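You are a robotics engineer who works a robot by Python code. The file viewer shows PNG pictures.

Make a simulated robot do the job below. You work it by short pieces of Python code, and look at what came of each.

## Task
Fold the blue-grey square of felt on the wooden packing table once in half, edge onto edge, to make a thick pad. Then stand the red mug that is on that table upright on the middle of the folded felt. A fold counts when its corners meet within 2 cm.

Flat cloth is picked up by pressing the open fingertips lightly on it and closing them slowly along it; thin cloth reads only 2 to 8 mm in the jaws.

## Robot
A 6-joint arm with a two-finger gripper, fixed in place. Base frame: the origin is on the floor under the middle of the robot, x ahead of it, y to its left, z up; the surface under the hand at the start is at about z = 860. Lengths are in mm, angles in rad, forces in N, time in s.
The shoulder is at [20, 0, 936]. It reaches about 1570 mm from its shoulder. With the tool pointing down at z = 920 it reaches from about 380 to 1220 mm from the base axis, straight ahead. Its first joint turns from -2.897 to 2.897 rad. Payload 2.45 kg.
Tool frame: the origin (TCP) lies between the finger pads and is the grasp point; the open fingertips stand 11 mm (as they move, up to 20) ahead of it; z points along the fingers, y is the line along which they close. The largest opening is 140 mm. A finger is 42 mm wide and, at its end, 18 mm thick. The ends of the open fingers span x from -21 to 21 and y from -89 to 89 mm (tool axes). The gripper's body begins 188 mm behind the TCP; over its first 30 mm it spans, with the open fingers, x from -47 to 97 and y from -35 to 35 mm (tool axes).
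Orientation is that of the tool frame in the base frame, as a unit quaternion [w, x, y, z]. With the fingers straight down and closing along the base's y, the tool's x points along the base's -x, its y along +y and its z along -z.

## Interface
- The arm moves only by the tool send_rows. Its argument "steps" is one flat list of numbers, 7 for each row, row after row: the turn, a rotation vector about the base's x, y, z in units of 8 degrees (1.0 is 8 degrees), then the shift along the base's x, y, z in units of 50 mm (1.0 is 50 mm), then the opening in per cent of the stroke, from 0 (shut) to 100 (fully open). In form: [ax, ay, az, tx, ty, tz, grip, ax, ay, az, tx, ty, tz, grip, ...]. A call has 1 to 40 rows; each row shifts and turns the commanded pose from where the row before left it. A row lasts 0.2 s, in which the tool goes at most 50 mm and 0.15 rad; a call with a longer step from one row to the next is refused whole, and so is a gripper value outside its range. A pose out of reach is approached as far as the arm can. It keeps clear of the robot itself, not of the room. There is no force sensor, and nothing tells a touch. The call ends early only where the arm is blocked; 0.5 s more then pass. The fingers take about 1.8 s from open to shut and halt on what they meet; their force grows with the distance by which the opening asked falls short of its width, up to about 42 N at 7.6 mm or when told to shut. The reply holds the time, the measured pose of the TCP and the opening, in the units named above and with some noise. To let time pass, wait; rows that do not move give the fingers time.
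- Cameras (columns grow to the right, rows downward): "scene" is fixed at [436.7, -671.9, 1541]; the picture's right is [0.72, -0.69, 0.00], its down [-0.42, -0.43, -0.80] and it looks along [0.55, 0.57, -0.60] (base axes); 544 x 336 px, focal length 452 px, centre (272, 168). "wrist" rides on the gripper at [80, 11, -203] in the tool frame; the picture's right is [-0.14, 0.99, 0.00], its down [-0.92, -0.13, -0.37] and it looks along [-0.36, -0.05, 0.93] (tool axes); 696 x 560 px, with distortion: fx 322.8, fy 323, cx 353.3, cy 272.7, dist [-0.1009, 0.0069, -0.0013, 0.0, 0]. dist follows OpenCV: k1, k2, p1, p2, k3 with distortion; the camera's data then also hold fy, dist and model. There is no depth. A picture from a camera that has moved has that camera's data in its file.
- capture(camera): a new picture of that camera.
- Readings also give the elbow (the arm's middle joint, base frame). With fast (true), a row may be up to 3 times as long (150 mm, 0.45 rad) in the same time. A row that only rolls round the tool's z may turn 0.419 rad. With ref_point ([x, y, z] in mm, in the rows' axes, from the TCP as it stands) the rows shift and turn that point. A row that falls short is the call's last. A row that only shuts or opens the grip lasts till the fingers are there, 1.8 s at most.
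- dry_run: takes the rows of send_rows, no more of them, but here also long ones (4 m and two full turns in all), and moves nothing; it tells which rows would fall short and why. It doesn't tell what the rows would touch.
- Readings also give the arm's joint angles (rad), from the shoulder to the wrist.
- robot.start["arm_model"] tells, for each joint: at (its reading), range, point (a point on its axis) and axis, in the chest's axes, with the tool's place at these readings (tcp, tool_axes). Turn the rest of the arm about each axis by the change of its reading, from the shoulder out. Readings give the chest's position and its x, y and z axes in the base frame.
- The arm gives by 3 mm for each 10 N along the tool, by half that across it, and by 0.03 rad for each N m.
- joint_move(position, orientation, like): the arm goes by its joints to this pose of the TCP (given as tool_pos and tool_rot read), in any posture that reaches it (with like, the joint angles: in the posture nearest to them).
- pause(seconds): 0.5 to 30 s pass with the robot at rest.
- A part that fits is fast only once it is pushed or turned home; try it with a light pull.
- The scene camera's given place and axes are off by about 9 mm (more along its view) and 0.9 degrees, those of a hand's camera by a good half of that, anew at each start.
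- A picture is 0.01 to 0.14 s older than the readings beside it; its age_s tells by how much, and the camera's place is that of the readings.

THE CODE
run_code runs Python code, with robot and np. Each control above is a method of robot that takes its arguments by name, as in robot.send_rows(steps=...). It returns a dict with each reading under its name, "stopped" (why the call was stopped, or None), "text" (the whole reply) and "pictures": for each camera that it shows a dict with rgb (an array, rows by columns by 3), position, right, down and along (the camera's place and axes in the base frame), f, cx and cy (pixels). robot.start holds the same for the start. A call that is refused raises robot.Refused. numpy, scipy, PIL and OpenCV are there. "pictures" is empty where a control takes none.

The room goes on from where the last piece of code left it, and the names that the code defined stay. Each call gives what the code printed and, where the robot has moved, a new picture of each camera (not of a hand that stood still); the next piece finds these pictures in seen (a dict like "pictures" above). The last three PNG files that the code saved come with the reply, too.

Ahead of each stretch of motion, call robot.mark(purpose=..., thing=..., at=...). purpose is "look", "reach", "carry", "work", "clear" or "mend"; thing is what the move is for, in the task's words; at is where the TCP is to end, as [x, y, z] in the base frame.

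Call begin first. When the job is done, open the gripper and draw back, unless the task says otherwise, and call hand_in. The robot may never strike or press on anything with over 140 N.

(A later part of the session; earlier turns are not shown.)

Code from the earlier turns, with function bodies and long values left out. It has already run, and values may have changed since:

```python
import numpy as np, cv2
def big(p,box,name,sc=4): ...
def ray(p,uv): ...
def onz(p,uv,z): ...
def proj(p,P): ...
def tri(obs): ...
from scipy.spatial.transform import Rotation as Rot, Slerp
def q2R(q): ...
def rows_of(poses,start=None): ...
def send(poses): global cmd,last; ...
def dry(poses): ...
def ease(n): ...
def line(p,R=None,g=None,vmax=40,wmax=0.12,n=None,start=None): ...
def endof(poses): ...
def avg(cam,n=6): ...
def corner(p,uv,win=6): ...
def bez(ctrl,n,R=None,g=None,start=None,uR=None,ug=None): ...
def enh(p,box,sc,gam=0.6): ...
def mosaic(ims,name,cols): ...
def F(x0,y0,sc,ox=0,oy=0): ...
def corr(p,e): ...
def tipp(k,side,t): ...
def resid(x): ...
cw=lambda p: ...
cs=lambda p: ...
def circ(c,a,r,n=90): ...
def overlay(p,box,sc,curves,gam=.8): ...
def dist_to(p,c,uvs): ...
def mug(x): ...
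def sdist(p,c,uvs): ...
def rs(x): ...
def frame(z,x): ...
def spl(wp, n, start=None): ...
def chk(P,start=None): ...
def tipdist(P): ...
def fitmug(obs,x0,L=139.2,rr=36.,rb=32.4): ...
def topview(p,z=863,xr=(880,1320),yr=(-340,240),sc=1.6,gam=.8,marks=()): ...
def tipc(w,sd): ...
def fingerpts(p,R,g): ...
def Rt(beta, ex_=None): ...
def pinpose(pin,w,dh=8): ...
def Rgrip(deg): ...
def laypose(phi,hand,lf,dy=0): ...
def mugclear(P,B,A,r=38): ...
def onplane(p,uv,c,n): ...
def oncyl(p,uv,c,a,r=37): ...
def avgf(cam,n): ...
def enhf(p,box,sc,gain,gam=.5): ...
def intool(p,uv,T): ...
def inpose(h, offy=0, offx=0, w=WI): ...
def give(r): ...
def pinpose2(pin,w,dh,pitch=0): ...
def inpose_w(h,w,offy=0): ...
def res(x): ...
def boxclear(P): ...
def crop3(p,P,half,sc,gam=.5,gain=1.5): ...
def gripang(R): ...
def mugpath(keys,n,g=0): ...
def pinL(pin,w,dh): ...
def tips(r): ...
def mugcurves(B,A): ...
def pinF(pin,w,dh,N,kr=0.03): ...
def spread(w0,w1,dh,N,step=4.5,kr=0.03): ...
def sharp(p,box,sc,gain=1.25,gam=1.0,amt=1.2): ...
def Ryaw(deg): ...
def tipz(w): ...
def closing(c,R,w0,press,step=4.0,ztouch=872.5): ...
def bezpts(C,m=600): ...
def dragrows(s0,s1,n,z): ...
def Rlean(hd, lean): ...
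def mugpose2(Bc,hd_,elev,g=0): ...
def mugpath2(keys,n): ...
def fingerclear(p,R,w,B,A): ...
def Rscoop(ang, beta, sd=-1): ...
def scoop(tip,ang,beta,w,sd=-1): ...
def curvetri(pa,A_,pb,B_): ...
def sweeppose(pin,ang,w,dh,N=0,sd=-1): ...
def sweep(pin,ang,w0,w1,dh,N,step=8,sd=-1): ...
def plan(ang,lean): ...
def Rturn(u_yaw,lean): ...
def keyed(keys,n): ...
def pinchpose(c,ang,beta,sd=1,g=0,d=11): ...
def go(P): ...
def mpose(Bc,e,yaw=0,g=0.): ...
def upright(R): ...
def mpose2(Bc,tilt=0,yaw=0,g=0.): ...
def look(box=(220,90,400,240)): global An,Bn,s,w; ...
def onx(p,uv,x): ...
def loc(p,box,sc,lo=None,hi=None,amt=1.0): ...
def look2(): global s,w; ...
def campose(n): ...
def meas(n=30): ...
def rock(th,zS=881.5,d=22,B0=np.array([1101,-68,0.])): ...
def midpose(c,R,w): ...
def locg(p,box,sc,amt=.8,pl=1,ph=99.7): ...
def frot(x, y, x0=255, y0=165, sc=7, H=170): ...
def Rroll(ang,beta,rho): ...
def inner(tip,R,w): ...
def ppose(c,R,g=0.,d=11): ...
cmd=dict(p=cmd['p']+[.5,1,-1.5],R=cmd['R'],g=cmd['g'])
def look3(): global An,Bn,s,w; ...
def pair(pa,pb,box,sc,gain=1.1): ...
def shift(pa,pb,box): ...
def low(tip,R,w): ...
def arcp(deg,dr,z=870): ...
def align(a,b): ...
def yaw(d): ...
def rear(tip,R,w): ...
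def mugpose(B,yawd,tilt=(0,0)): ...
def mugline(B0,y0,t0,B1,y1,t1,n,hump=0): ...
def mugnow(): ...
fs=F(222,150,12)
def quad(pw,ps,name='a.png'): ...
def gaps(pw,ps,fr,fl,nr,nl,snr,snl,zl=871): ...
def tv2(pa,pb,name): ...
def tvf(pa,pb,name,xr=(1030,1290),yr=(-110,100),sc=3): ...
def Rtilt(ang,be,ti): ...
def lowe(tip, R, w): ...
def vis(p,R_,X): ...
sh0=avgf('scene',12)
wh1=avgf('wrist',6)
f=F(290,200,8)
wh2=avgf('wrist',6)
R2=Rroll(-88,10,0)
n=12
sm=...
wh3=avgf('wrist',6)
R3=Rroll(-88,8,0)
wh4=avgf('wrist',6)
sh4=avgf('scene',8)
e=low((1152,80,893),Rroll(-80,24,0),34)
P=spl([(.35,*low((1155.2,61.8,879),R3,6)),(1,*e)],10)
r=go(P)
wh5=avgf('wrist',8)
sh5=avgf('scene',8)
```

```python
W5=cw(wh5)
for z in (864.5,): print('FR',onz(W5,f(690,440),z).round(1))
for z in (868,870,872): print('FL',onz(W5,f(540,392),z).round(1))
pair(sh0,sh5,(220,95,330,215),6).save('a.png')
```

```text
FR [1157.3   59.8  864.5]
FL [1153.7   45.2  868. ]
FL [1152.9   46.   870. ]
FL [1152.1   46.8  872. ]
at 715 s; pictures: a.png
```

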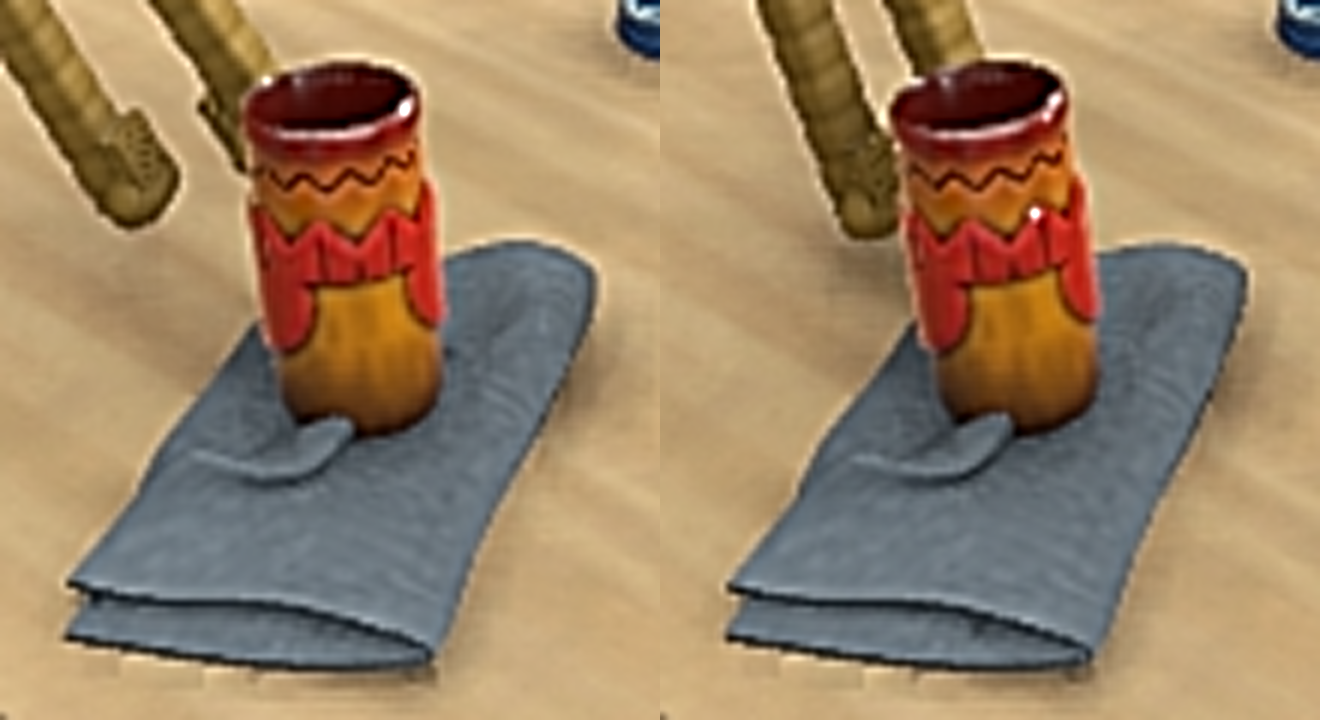

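```python
Bs=np.array([1112,-42.5,871.5]);As=np.array([-.02,.15,.988]);As/=np.linalg.norm(As)
an=-120;n=np.array([np.cos(np.radians(an)),np.sin(np.radians(an)),0]);t_=np.array([-n[1],n[0],0])
FR=np.array([1157.3,59.8,0]);T=lambda a,b,z:FR+a*n+b*t_+[0,0,z]
R1=Rroll(an,26,0)
P=spl([(.65,*low(T(-19,5,884),R1,24)),(1,*low(T(-15,6,875),R1,24))],10);chk(P)
print(robot.dry_run(steps=rows_of(P)[0])['text'][:300])
for tip,R,w in [(T(1,6,871),R1,24),(T(2,6,871),Rroll(an,9,0),3)]:
    p,R_,g=low(tip,R,w);print(tip.round(1),(p+R.apply(tipc(w,-1))).round(1),fingerclear(p,R,w,Bs,As))
e=low(T(2,6,871),Rroll(an,9,0),3)
Q=P+spl([(1,*e)],8,start=dict(p=P[-1][0],R=P[-1][1],g=P[-1][2]));print(robot.dry_run(steps=rows_of(Q)[0])['text'][:300])
print(t_, (e[0]+e[1].apply([80,11,-203])).round())
```

```text
rows 10 max mm 3.6 max rad 0.159
every row is in reach
[1162.    55.9  871. ] [1142.2   21.7  890.3] [(np.float64(20.7), 28), (np.float64(63.3), 13)]
[1161.5   55.1  871. ] [1150.1   35.4  874.6] [(np.float64(35.9), 53), (np.float64(62.3), 13)]
every row is in reach
[ 0.87 -0.5   0.  ] [1109.  124. 1082.]
at 715 s; pictures: scene, wrist
```

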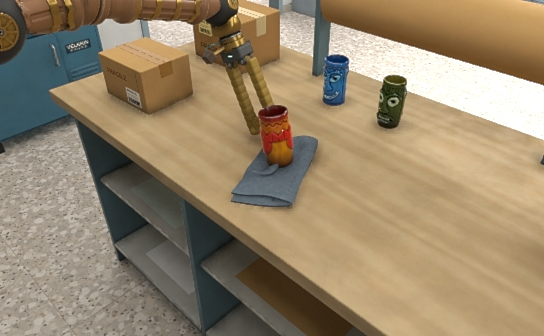

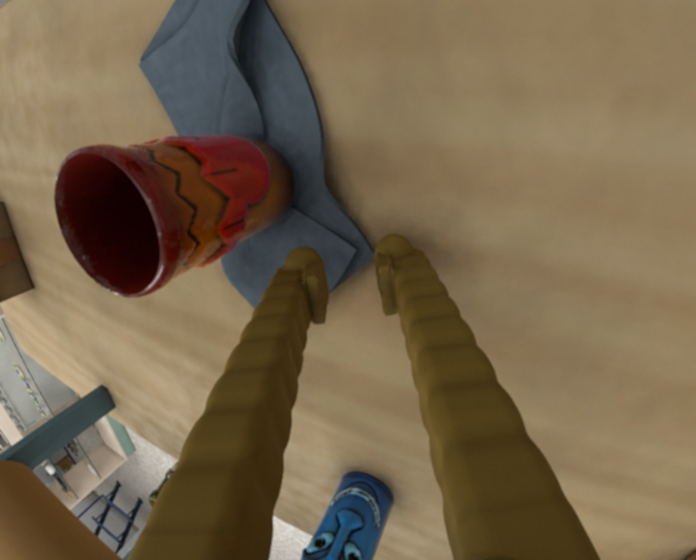

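```python
P=spl([(.7,*low(T(-19,5,883),R1,24)),(1,*low(T(-15,6,874),R1,24))],13);chk(P)
robot.mark(purpose='reach',thing='far corner of the felt',at=[float(x) for x in P[-1][0]])
r=go(P);ta=tips(r)[0];err=ta-T(-15,6,874);print(ta.round(1),err.round(1))
zc=870.6-np.clip(err[2],-2.5,1)*.8+.3
print('zc',zc)
e=low(T(0.5,6,zc),R1,24)
robot.mark(purpose='work',thing='far corner of the felt',at=[float(x) for x in e[0]])
P=spl([(.3,*low(T(-12.5,6,zc),R1,24)),(1,*e)],10)
r=go(P);print([t.round(1) for t in tips(r)],((tips(r)[0]-FR)@n).round(1))
wh6=avgf('wrist',6)
loc(wh6,(290,200,410,320),8).save('c.png')
tvf(wh5,wh6,'a.png',xr=(1060,1260),yr=(-50,90),sc=4.5)
```

```text
rows 13 max mm 3.4 max rad 0.115
t 717.6 pos [1163.3, 55.6, 893.0] cmd [1162.52   56.84  893.53] rot err deg [-0.08 -0.06  0.29] w 25.3 stopped None
[1171.    69.1  873.2] [ 1.  -0.7 -0.8]
zc 871.559624126348
t 719.9 pos [1156.6, 43.2, 889.5] cmd [1154.77   43.42  891.09] rot err deg [-0.08 -0.06  0.29] w 25.3 stopped None
[array([1164.3,   56.7,  869.7]), array([1144.1,   21.3,  889.6])] -0.8
at 720 s; pictures: scene, wrist, c.png, a.png
```

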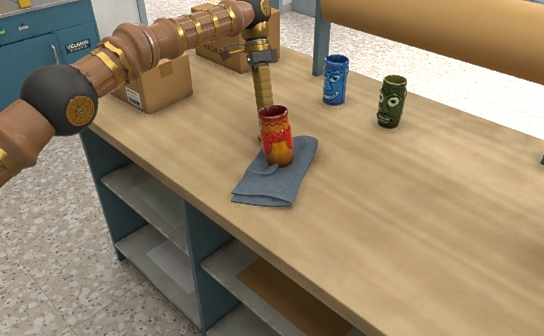

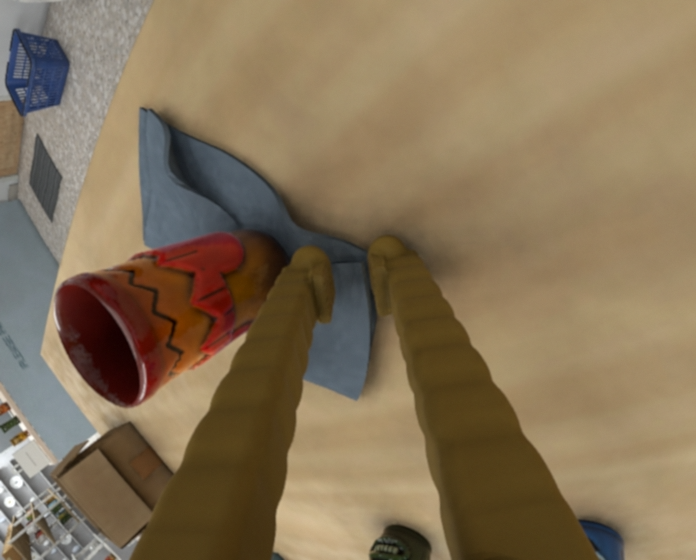

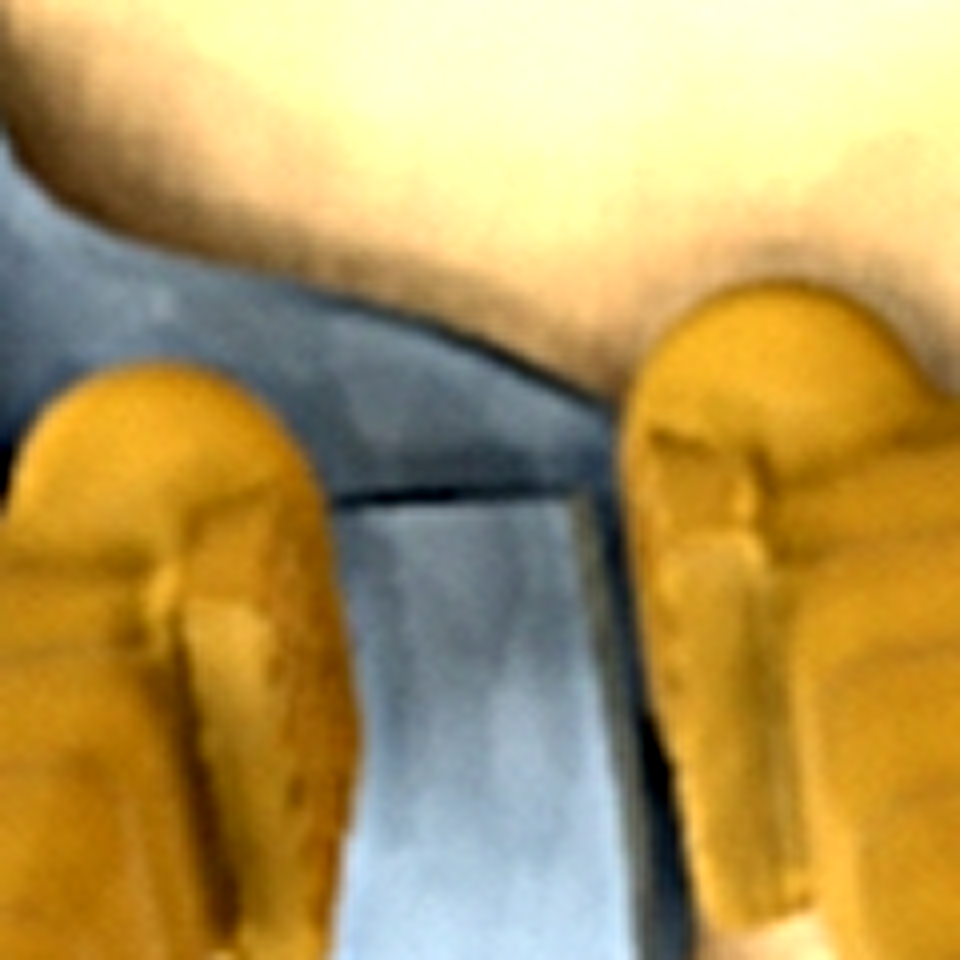

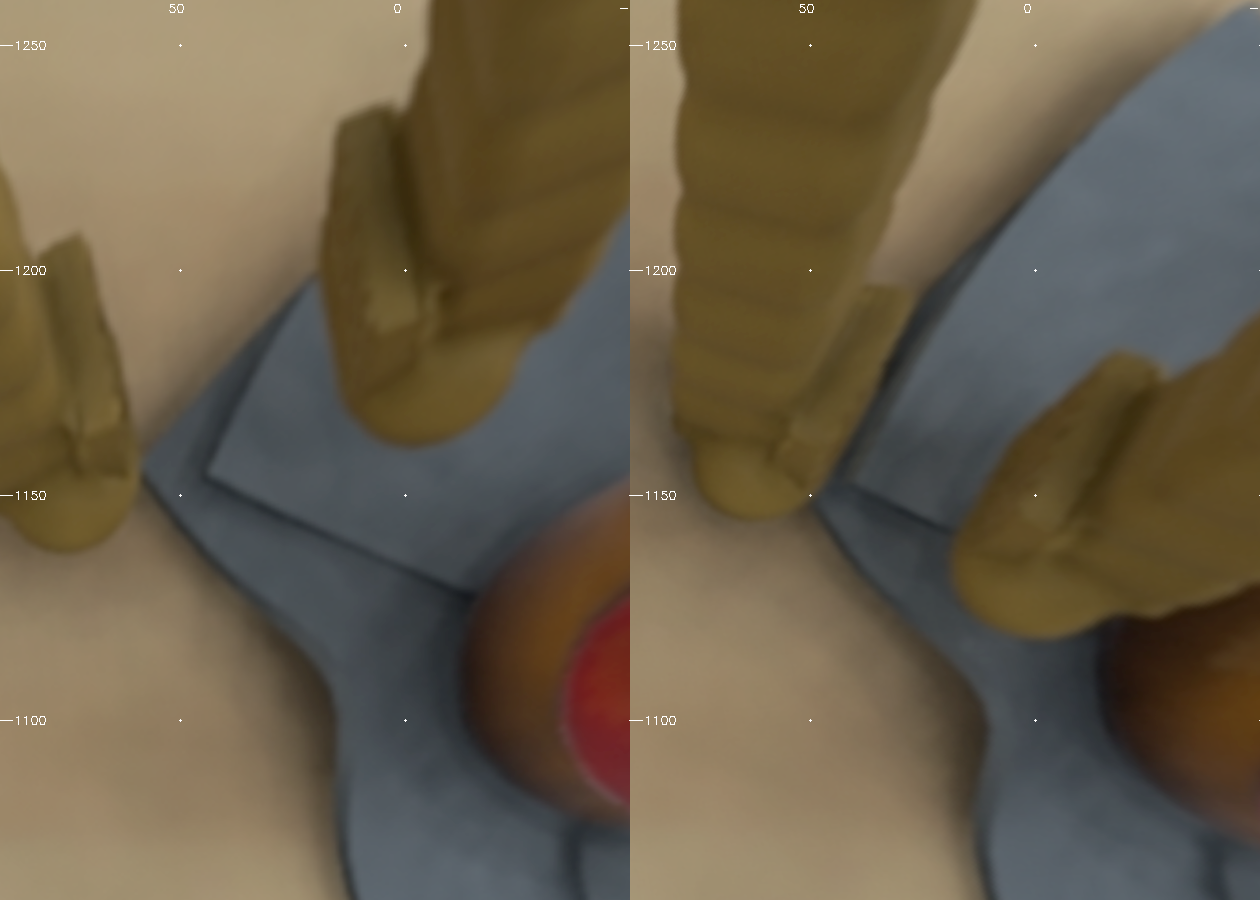

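```python
P=[];N=11
for i in range(1,N+1):
    s=i/N
    be=26-17*sm((s-.15)/.85);wn=24-21*sm((s-.1)/.7);wc=24-21*sm(s/.7)
    p,R_,g=low(T(0.5+2*s,6,zc+.0*s),Rroll(an,be,0),wn);P.append((p,R_,wc/1.4))
chk(P)
robot.mark(purpose='work',thing='far corner of the felt',at=[float(x) for x in P[-1][0]])
r=go(P);print([t.round(1) for t in tips(r)],[ (cmd['p']+cmd['R'].apply(tipc(3,s))).round(1) for s in (1,-1)],((tips(r)[0]-FR)@n).round(1))
wh7=avgf('wrist',6)
tvf(wh6,wh7,'a.png',xr=(1060,1260),yr=(-50,90),sc=4.5)
```

```text
rows 11 max mm 1.6 max rad 0.047
t 722.7 pos [1158.4, 45.2, 884.9] cmd [1156.4    46.25  883.94] rot err deg [-0.28 -0.06  0.24] w 4.3 stopped None
[array([1163.5,   54.1,  872.3]), array([1151.6,   33.3,  876.2])] [array([1161.2,   54.6,  871.6]), array([1149.9,   35. ,  875.2])] 1.8
at 723 s; pictures: scene, wrist, a.png
```

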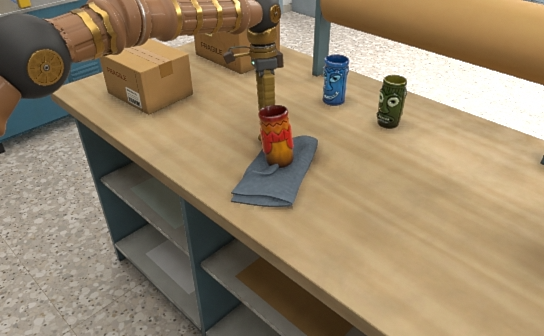

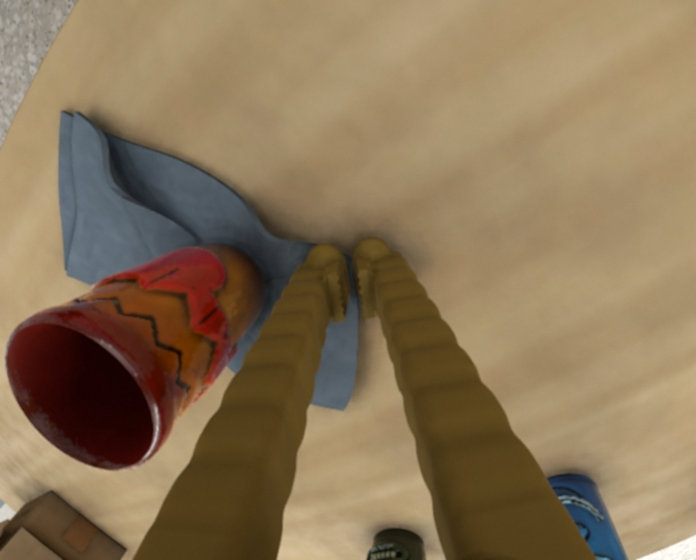

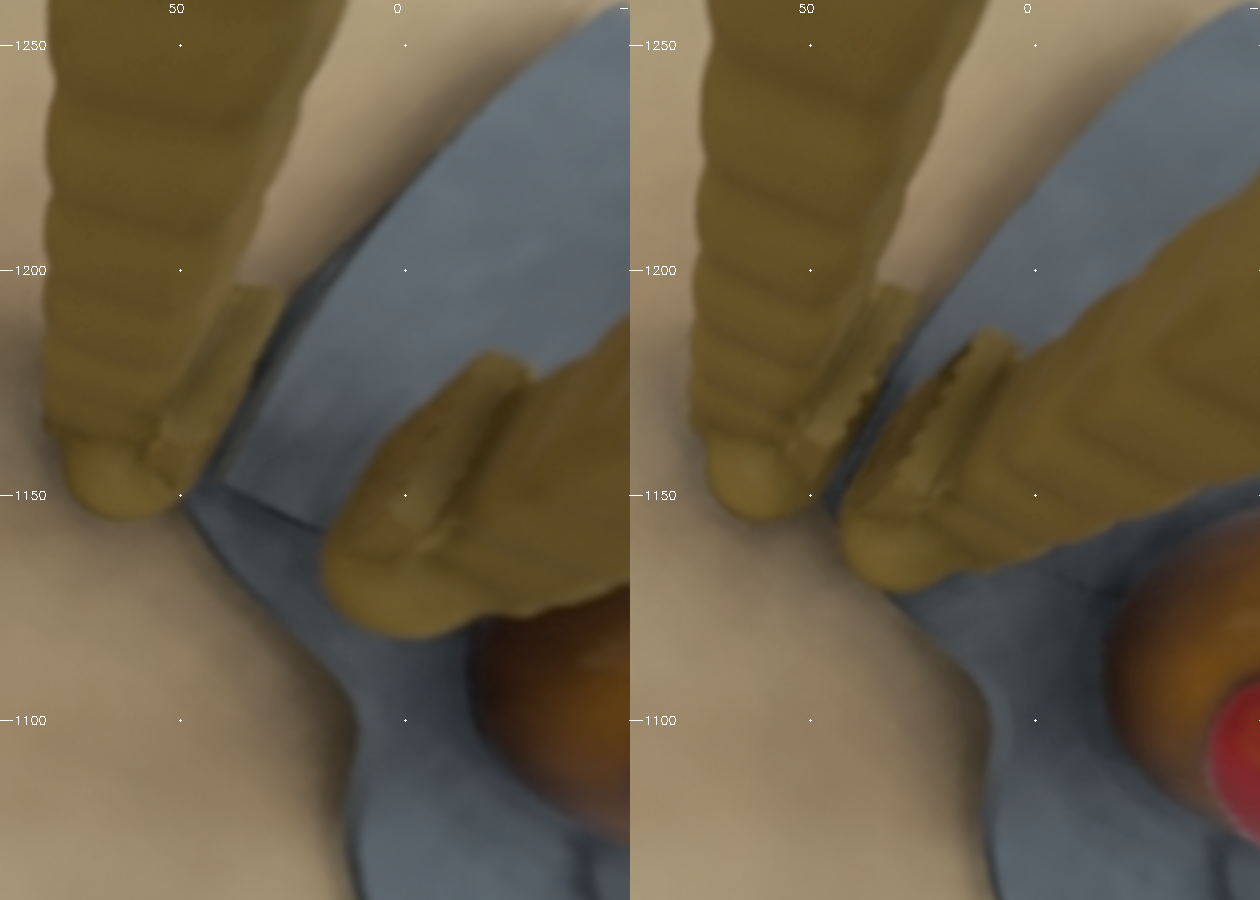

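```python
R9=Rroll(an,9,0)
e0=low(T(-1.5,6,zc),R9,3)
robot.mark(purpose='work',thing='far corner of the felt',at=[float(x) for x in e0[0]])
r=go(spl([(1,*e0)],4));print([t.round(1) for t in tips(r)],((tips(r)[0]-FR)@n).round(1))
e=low((1140,84,905),Rroll(-90,26,0),44)
robot.mark(purpose='clear',thing='far corner of the felt',at=[float(x) for x in e[0]])
P=spl([(.3,*low(T(-2,6,880),R9,5)),(1,*e)],12);chk(P)
r=go(P);print([t.round(1) for t in tips(r)])
robot.pause(seconds=1.5)
wh8=avgf('wrist',8);sh8=avgf('scene',10)
loc(wh8,(290,200,410,320),8).save('c.png')
tvf(wh5,wh8,'a.png',xr=(1060,1260),yr=(-50,90),sc=4.5)
pair(sh5,sh8,(220,95,330,215),6).save('b.png')
print(shift(sh5,sh8,(275,112,295,140)))
```

```text
t 723.6 pos [1158.7, 49.9, 885.6] cmd [1158.4    49.71  883.94] rot err deg [-0.39 -0.04  0.13] w 4.8 stopped None
[array([1164.,   59.,  873.]), array([1151.8,   37.8,  877. ])] -2.6
rows 12 max mm 6.9 max rad 0.106
t 727.2 pos [1139.4, 59.3, 928.1] cmd [1140.     59.95  928.68] rot err deg [-0.02 -0.   -0.  ] w 43.1 stopped None
[array([1139.4,   82.9,  904.6]), array([1139.4,   26.2,  932.3])]
(array([0.13, 0.08], dtype=float32), 0.9648978066571937)
at 729 s; pictures: scene, wrist, c.png, a.png, b.png
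```

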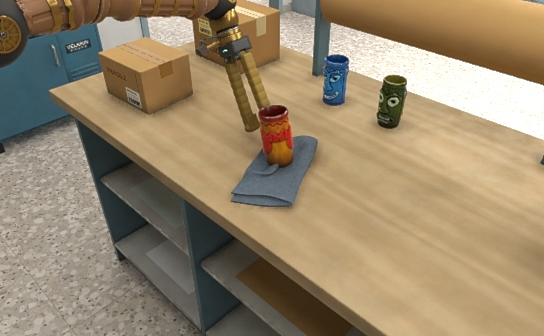

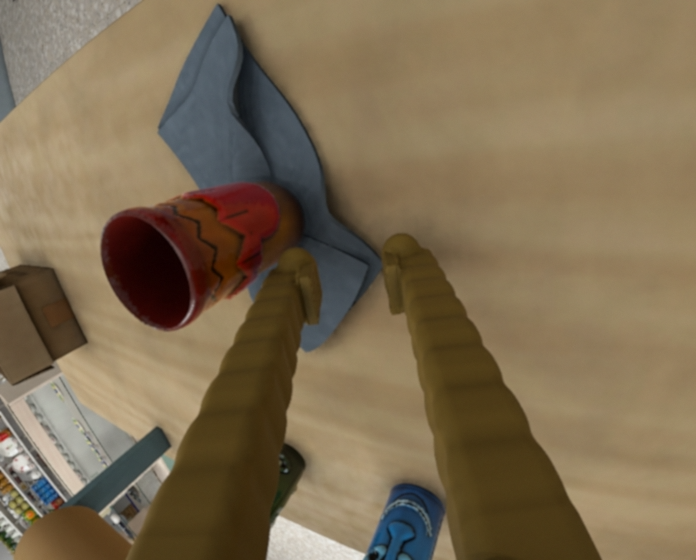

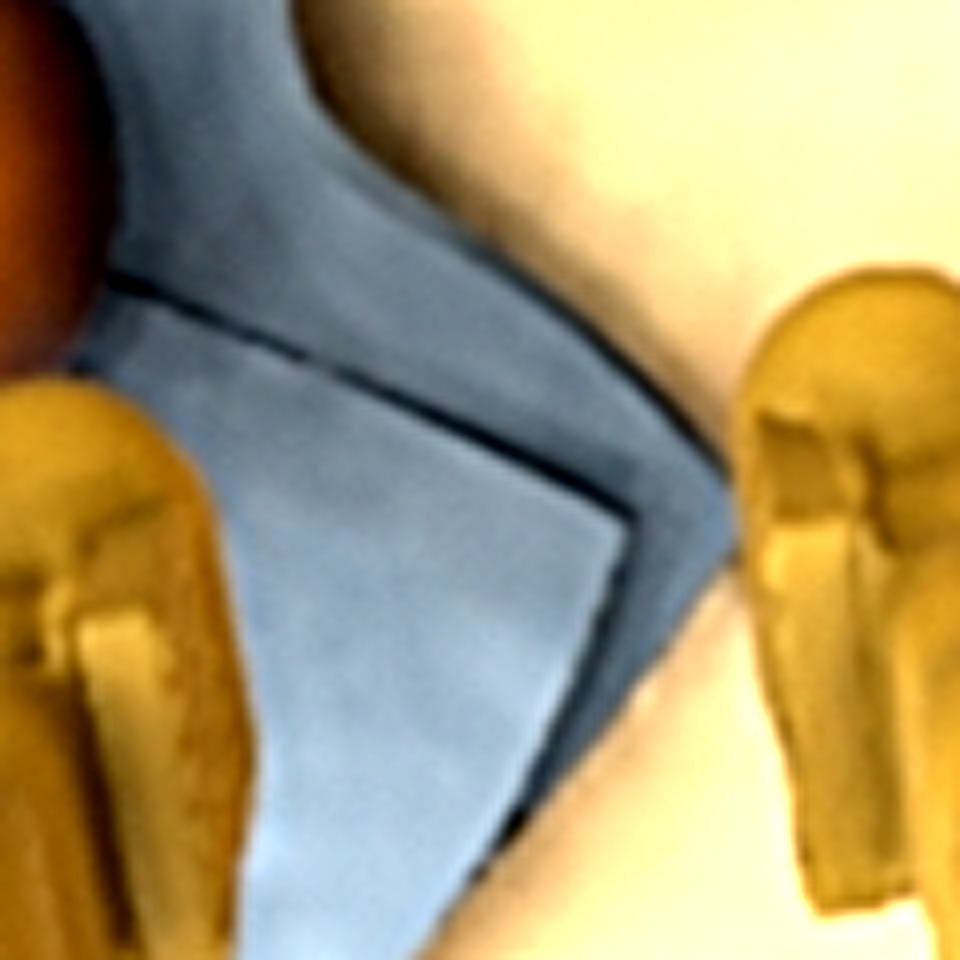

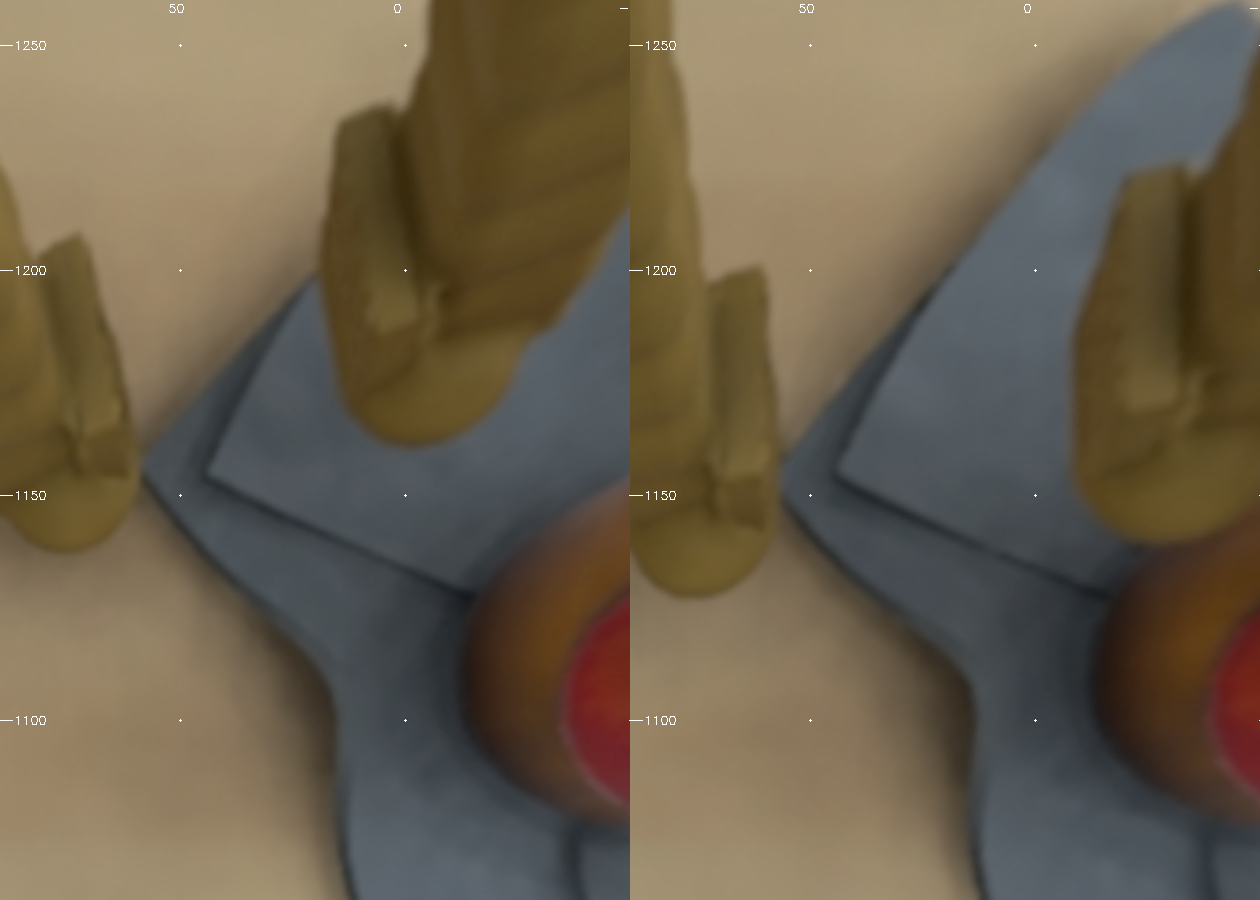

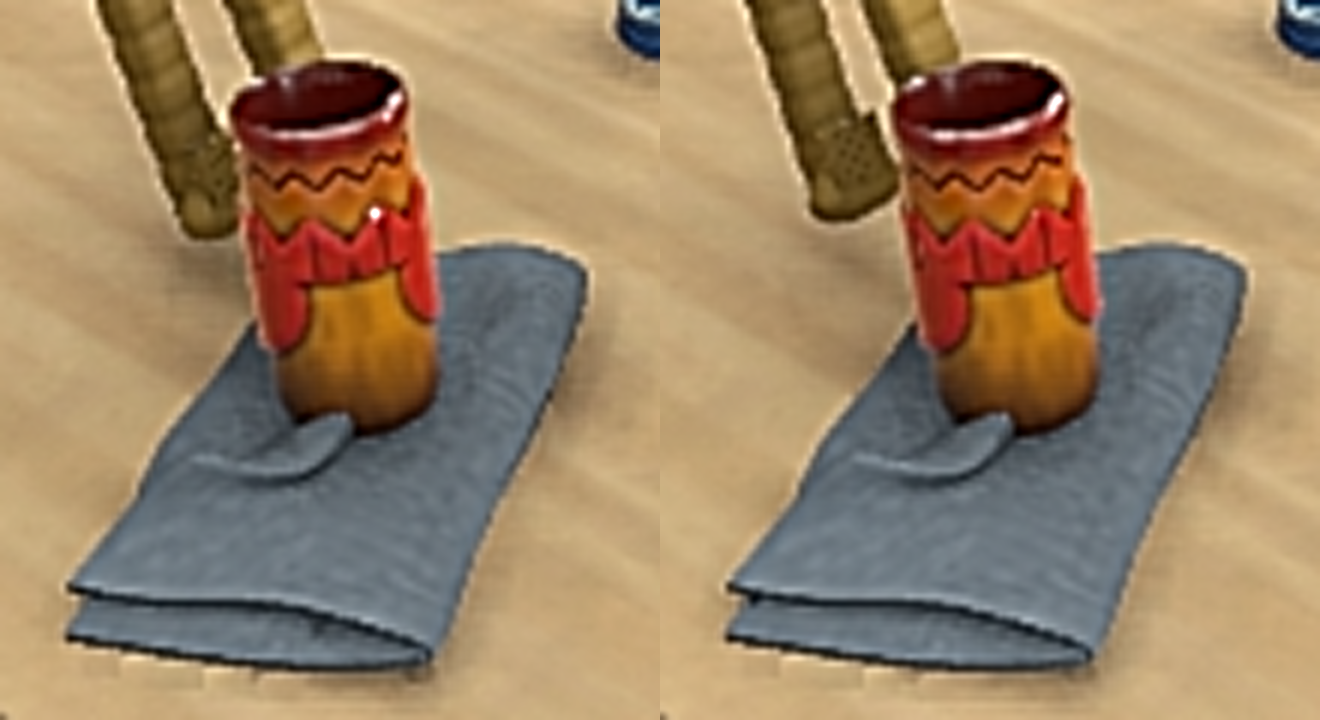

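```python
W8=cw(wh8)
print('FR',onz(W8,f(760,518),864.5).round(1))
for z in (868,870,872): print('FL',onz(W8,f(634,518),z).round(1))
loc(wh8,(180,0,270,90),10).save('a.png')
loc(sh8,(222,150,312,212),12).save('b.png')
loc(wh7,(40,90,130,180),10).save('c.png')
```

```text
FR [1154.8   58.3  864.5]
FL [1153.9   45.5  868. ]
FL [1153.1   46.5  870. ]
FL [1152.3   47.5  872. ]
at 729 s; pictures: a.png, b.png, c.png
```

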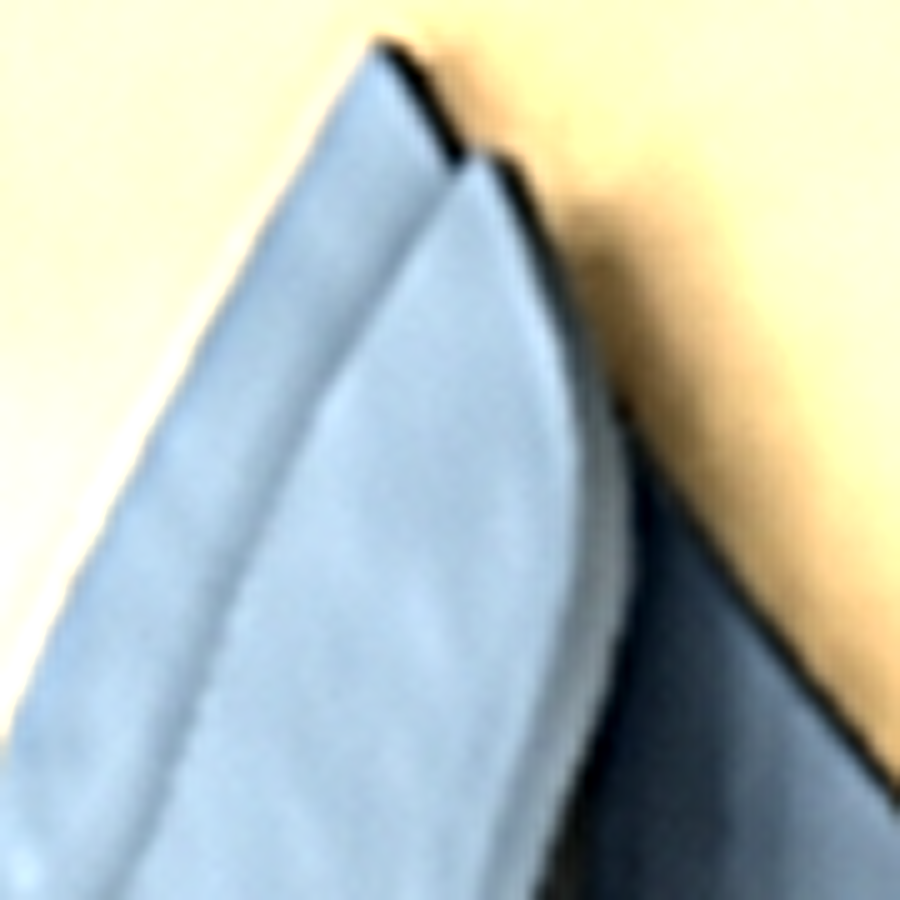

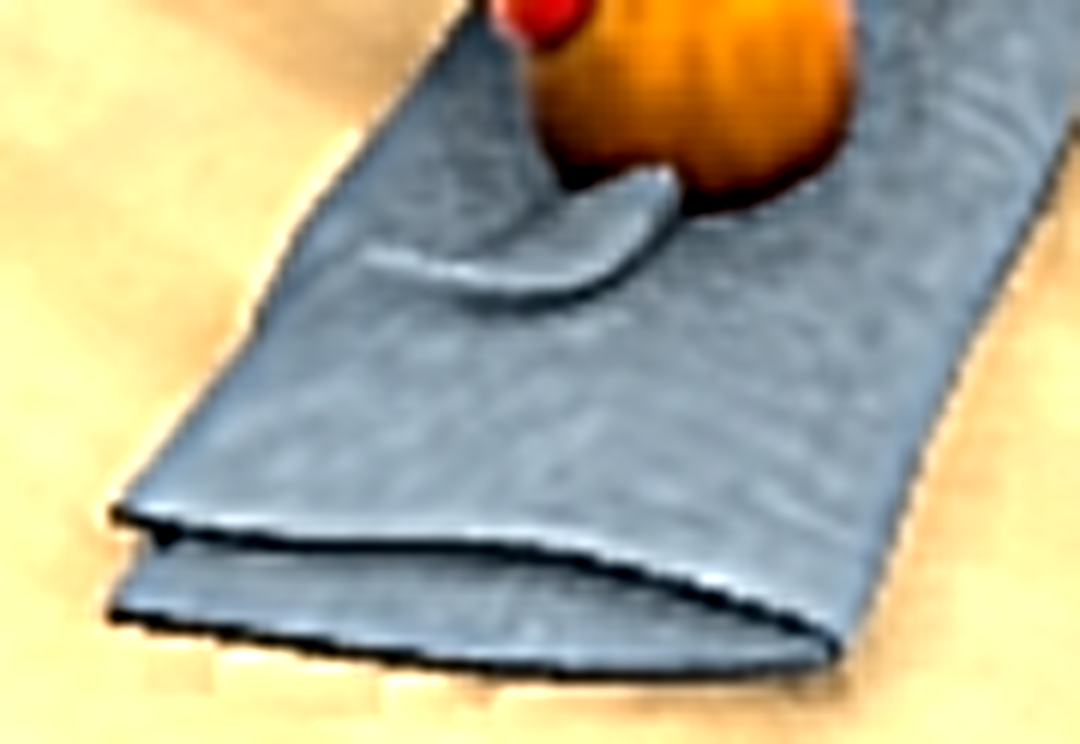

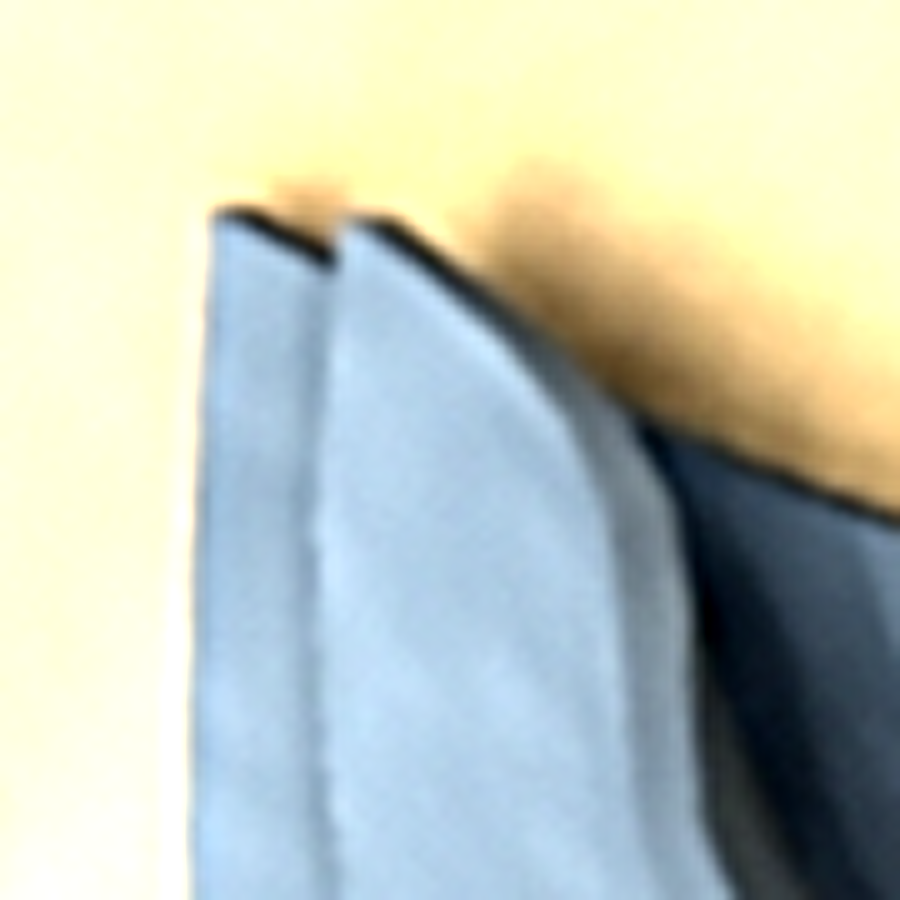

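```python
S8=cs(sh8);W7=cw(wh7);f8=F(180,0,10);f7=F(40,90,10)
NR,e1=tri([(W8,f8(385,38)),(W7,f7(220,208)),(S8,fs(110,612))]);NL,e2=tri([(W8,f8(488,148)),(W7,f7(355,217)),(S8,fs(110,510))])
print(NR.round(1),np.round(e1,1),NL.round(1),np.round(e2,1),(NL-NR).round(1),np.linalg.norm(NL-NR))
print(onz(W8,f8(385,38),864.5).round(1),onz(S8,fs(110,612),864.5).round(1),onz(W7,f7(220,208),864.5).round(1))
for z in (868,872,876): print(onz(W8,f8(488,148),z).round(1),onz(S8,fs(110,510),z).round(1),onz(W7,f7(355,217),z).round(1))
topview(W8,z=865,xr=(900,1200),yr=(-190,90),sc=3.4).save('a.png')
```

```text
[927.1 -63.2 865.2] [1.6 1.3 0.5] [942.6 -47.5 872.2] [1.2 1.4 0.3] [15.4 15.7  6.9] 23.112360845525775
[926.8 -61.8 864.5] [928.1 -62.8 864.5] [925.8 -65.6 864.5]
[940.4 -49.7 868. ] [945.6 -43.2 868. ] [939.1 -52.6 868. ]
[942.5 -46.1 872. ] [942.6 -47.  872. ] [942.4 -49.2 872. ]
[944.6 -42.6 876. ] [939.6 -50.8 876. ] [945.7 -45.9 876. ]
at 729 s; pictures: a.png
```

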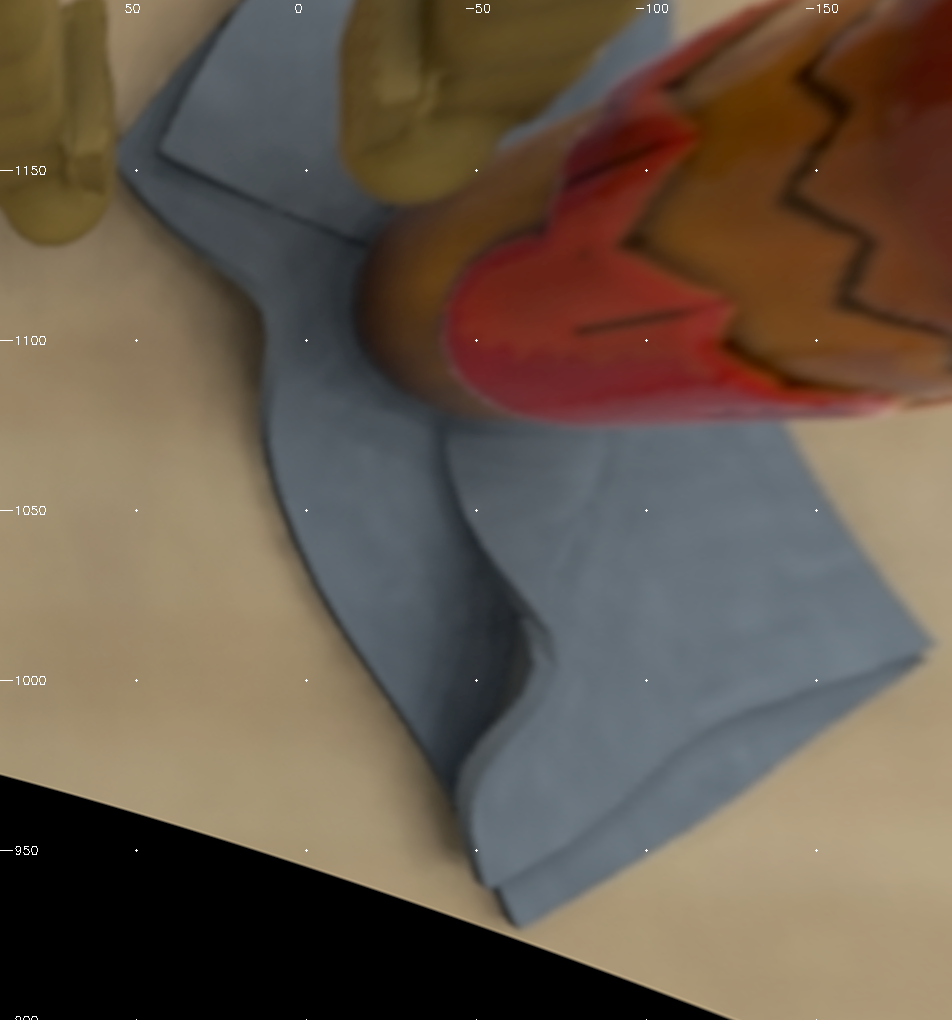

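```python
def low2(tip,R,w): return (np.array(tip,float)-R.apply(tipc(w,-1)),R,w/1.4)
an=33;n=np.array([np.cos(np.radians(an)),np.sin(np.radians(an)),0]);t_=np.array([n[1],-n[0],0])
NR0=np.array([927.1,-63.2,0]);T=lambda a,b,z:NR0+a*n+b*t_+[0,0,z]
R1=Rscoop(an,26,-1)
e=low2(T(-17,16,877),R1,24)
from scipy.spatial.transform import Slerp
sl=Slerp([0,1],Rot.concatenate([cmd['R'],R1]))
P=spl([(.33,np.array([1050,58,942.]),sl(.25),36/1.4),(.62,np.array([950,-28,935.]),sl(.75),26/1.4),(.85,e[0]+[-3,-1,12],R1,24/1.4),(1,*e)],22);chk(P)
print(robot.dry_run(steps=rows_of(P)[0])['text'][:300])
for p,R,g in P[::2]+[P[-1]]:
    print(p.round(),[(p+R.apply(tipc(g*1.4,s))).round() for s in(1,-1)],fingerclear(p,R,g*1.4,Bs,As))
print('cam',(e[0]+R1.apply([80,11,-203])).round())
```

```text
rows 22 max mm 25.3 max rad 0.119
every row is in reach
[1137.   60.  929.] [array([1137.,   84.,  906.]), array([1137.,   27.,  933.])] [(np.float64(12.1), 71), (np.float64(71.9), 53)]
[1117.   60.  934.] [array([1119.,   84.,  911.]), array([1115.,   27.,  936.])] [(np.float64(10.6), 74), (np.float64(70.3), 58)]
[1086.   59.  939.] [array([1090.,   83.,  919.]), array([1081.,   28.,  938.])] [(np.float64(11.8), 77), (np.float64(67.0), 66)]
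[1054.   58.  942.] [array([1061.,   82.,  925.]), array([1047.,   29.,  938.])] [(np.float64(29.0), 78), (np.float64(69.9), 72)]
[1021.   46.  941.] [array([1031.,   69.,  927.]), array([1012.,   19.,  934.])] [(np.float64(50.9), 73), (np.float64(70.2), 74)]
[984.  14. 939.] [array([998.,  35., 929.]), array([972.,  -8., 927.])] [(np.float64(81.0), 64), (np.float64(71.3), 71)]
[955. -20. 936.] [array([972.,  -1., 930.]), array([943., -36., 921.])] [(np.float64(110.5), 53), (np.float64(83.4), 67)]
[942. -45. 930.] [array([961., -29., 927.]), array([930., -58., 913.])] [(np.float64(128.0), 41), (np.float64(93.0), 59)]
[934. -70. 918.] [array([954., -55., 917.]), array([921., -79., 899.])] [(np.float64(143.1), 24), (np.float64(104.4), 45)]
[931. -79. 907.] [array([952., -65., 907.]), array([919., -87., 888.])] [(np.float64(148.8), 12), (np.float64(109.9), 33)]
[933. -78. 898.] [array([954., -65., 898.]), array([921., -86., 879.])] [(np.float64(148.9), 3), (np.float64(108.0), 24)]
[934. -78. 897.] [array([955., -64., 896.]), array([922., -86., 877.])] [(np.float64(148.8), 1), (np.float64(107.4), 23)]
cam [ 824.  -54. 1084.]
at 729 s; pictures: scene, wrist
```

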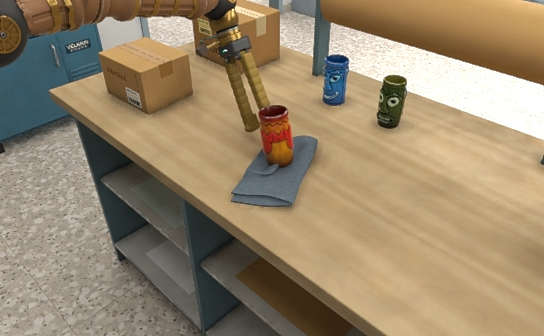

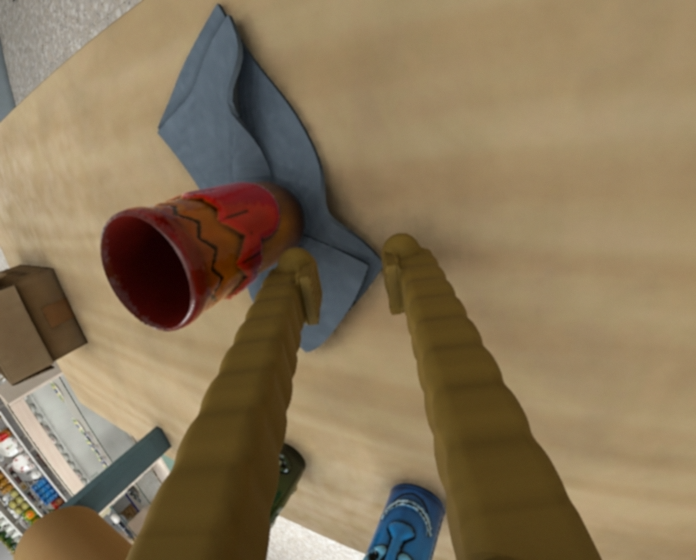

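```python
P=spl([(.17,np.array([1110,72,936.]),sl(.08),41/1.4),(.35,np.array([1045,66,942.]),sl(.27),36/1.4),(.63,np.array([950,-28,935.]),sl(.75),26/1.4),(.85,e[0]+[-3,-1,12],R1,24/1.4),(1,*e)],22);chk(P)
print(min(min(c[0] for c in fingerclear(p,R,g*1.4,Bs,As)) for p,R,g in P))
robot.mark(purpose='reach',thing='near corner of the felt',at=[float(x) for x in e[0]])
r=go(P);ta=tips(r)[1];print(ta.round(1),(ta-T(-17,16,877)).round(1))
wi0=avgf('wrist',8);si0=avgf('scene',8)
sharp(wi0,(240,90,520,370),4).save('a.png')
topview(cw(wi0),z=865,xr=(900,1200),yr=(-190,90),sc=3.4).save('b.png')
```

```text
rows 22 max mm 25.8 max rad 0.114
14.2
t 733.3 pos [933.0, -78.2, 894.2] cmd [934.1  -77.73 896.53] rot err deg [-0.31  0.09 -0.02] w 23.7 stopped None
[920.5 -86.4 874.8] [-1.  -0.5 -2.2]
at 733 s; pictures: scene, wrist, a.png, b.png
```

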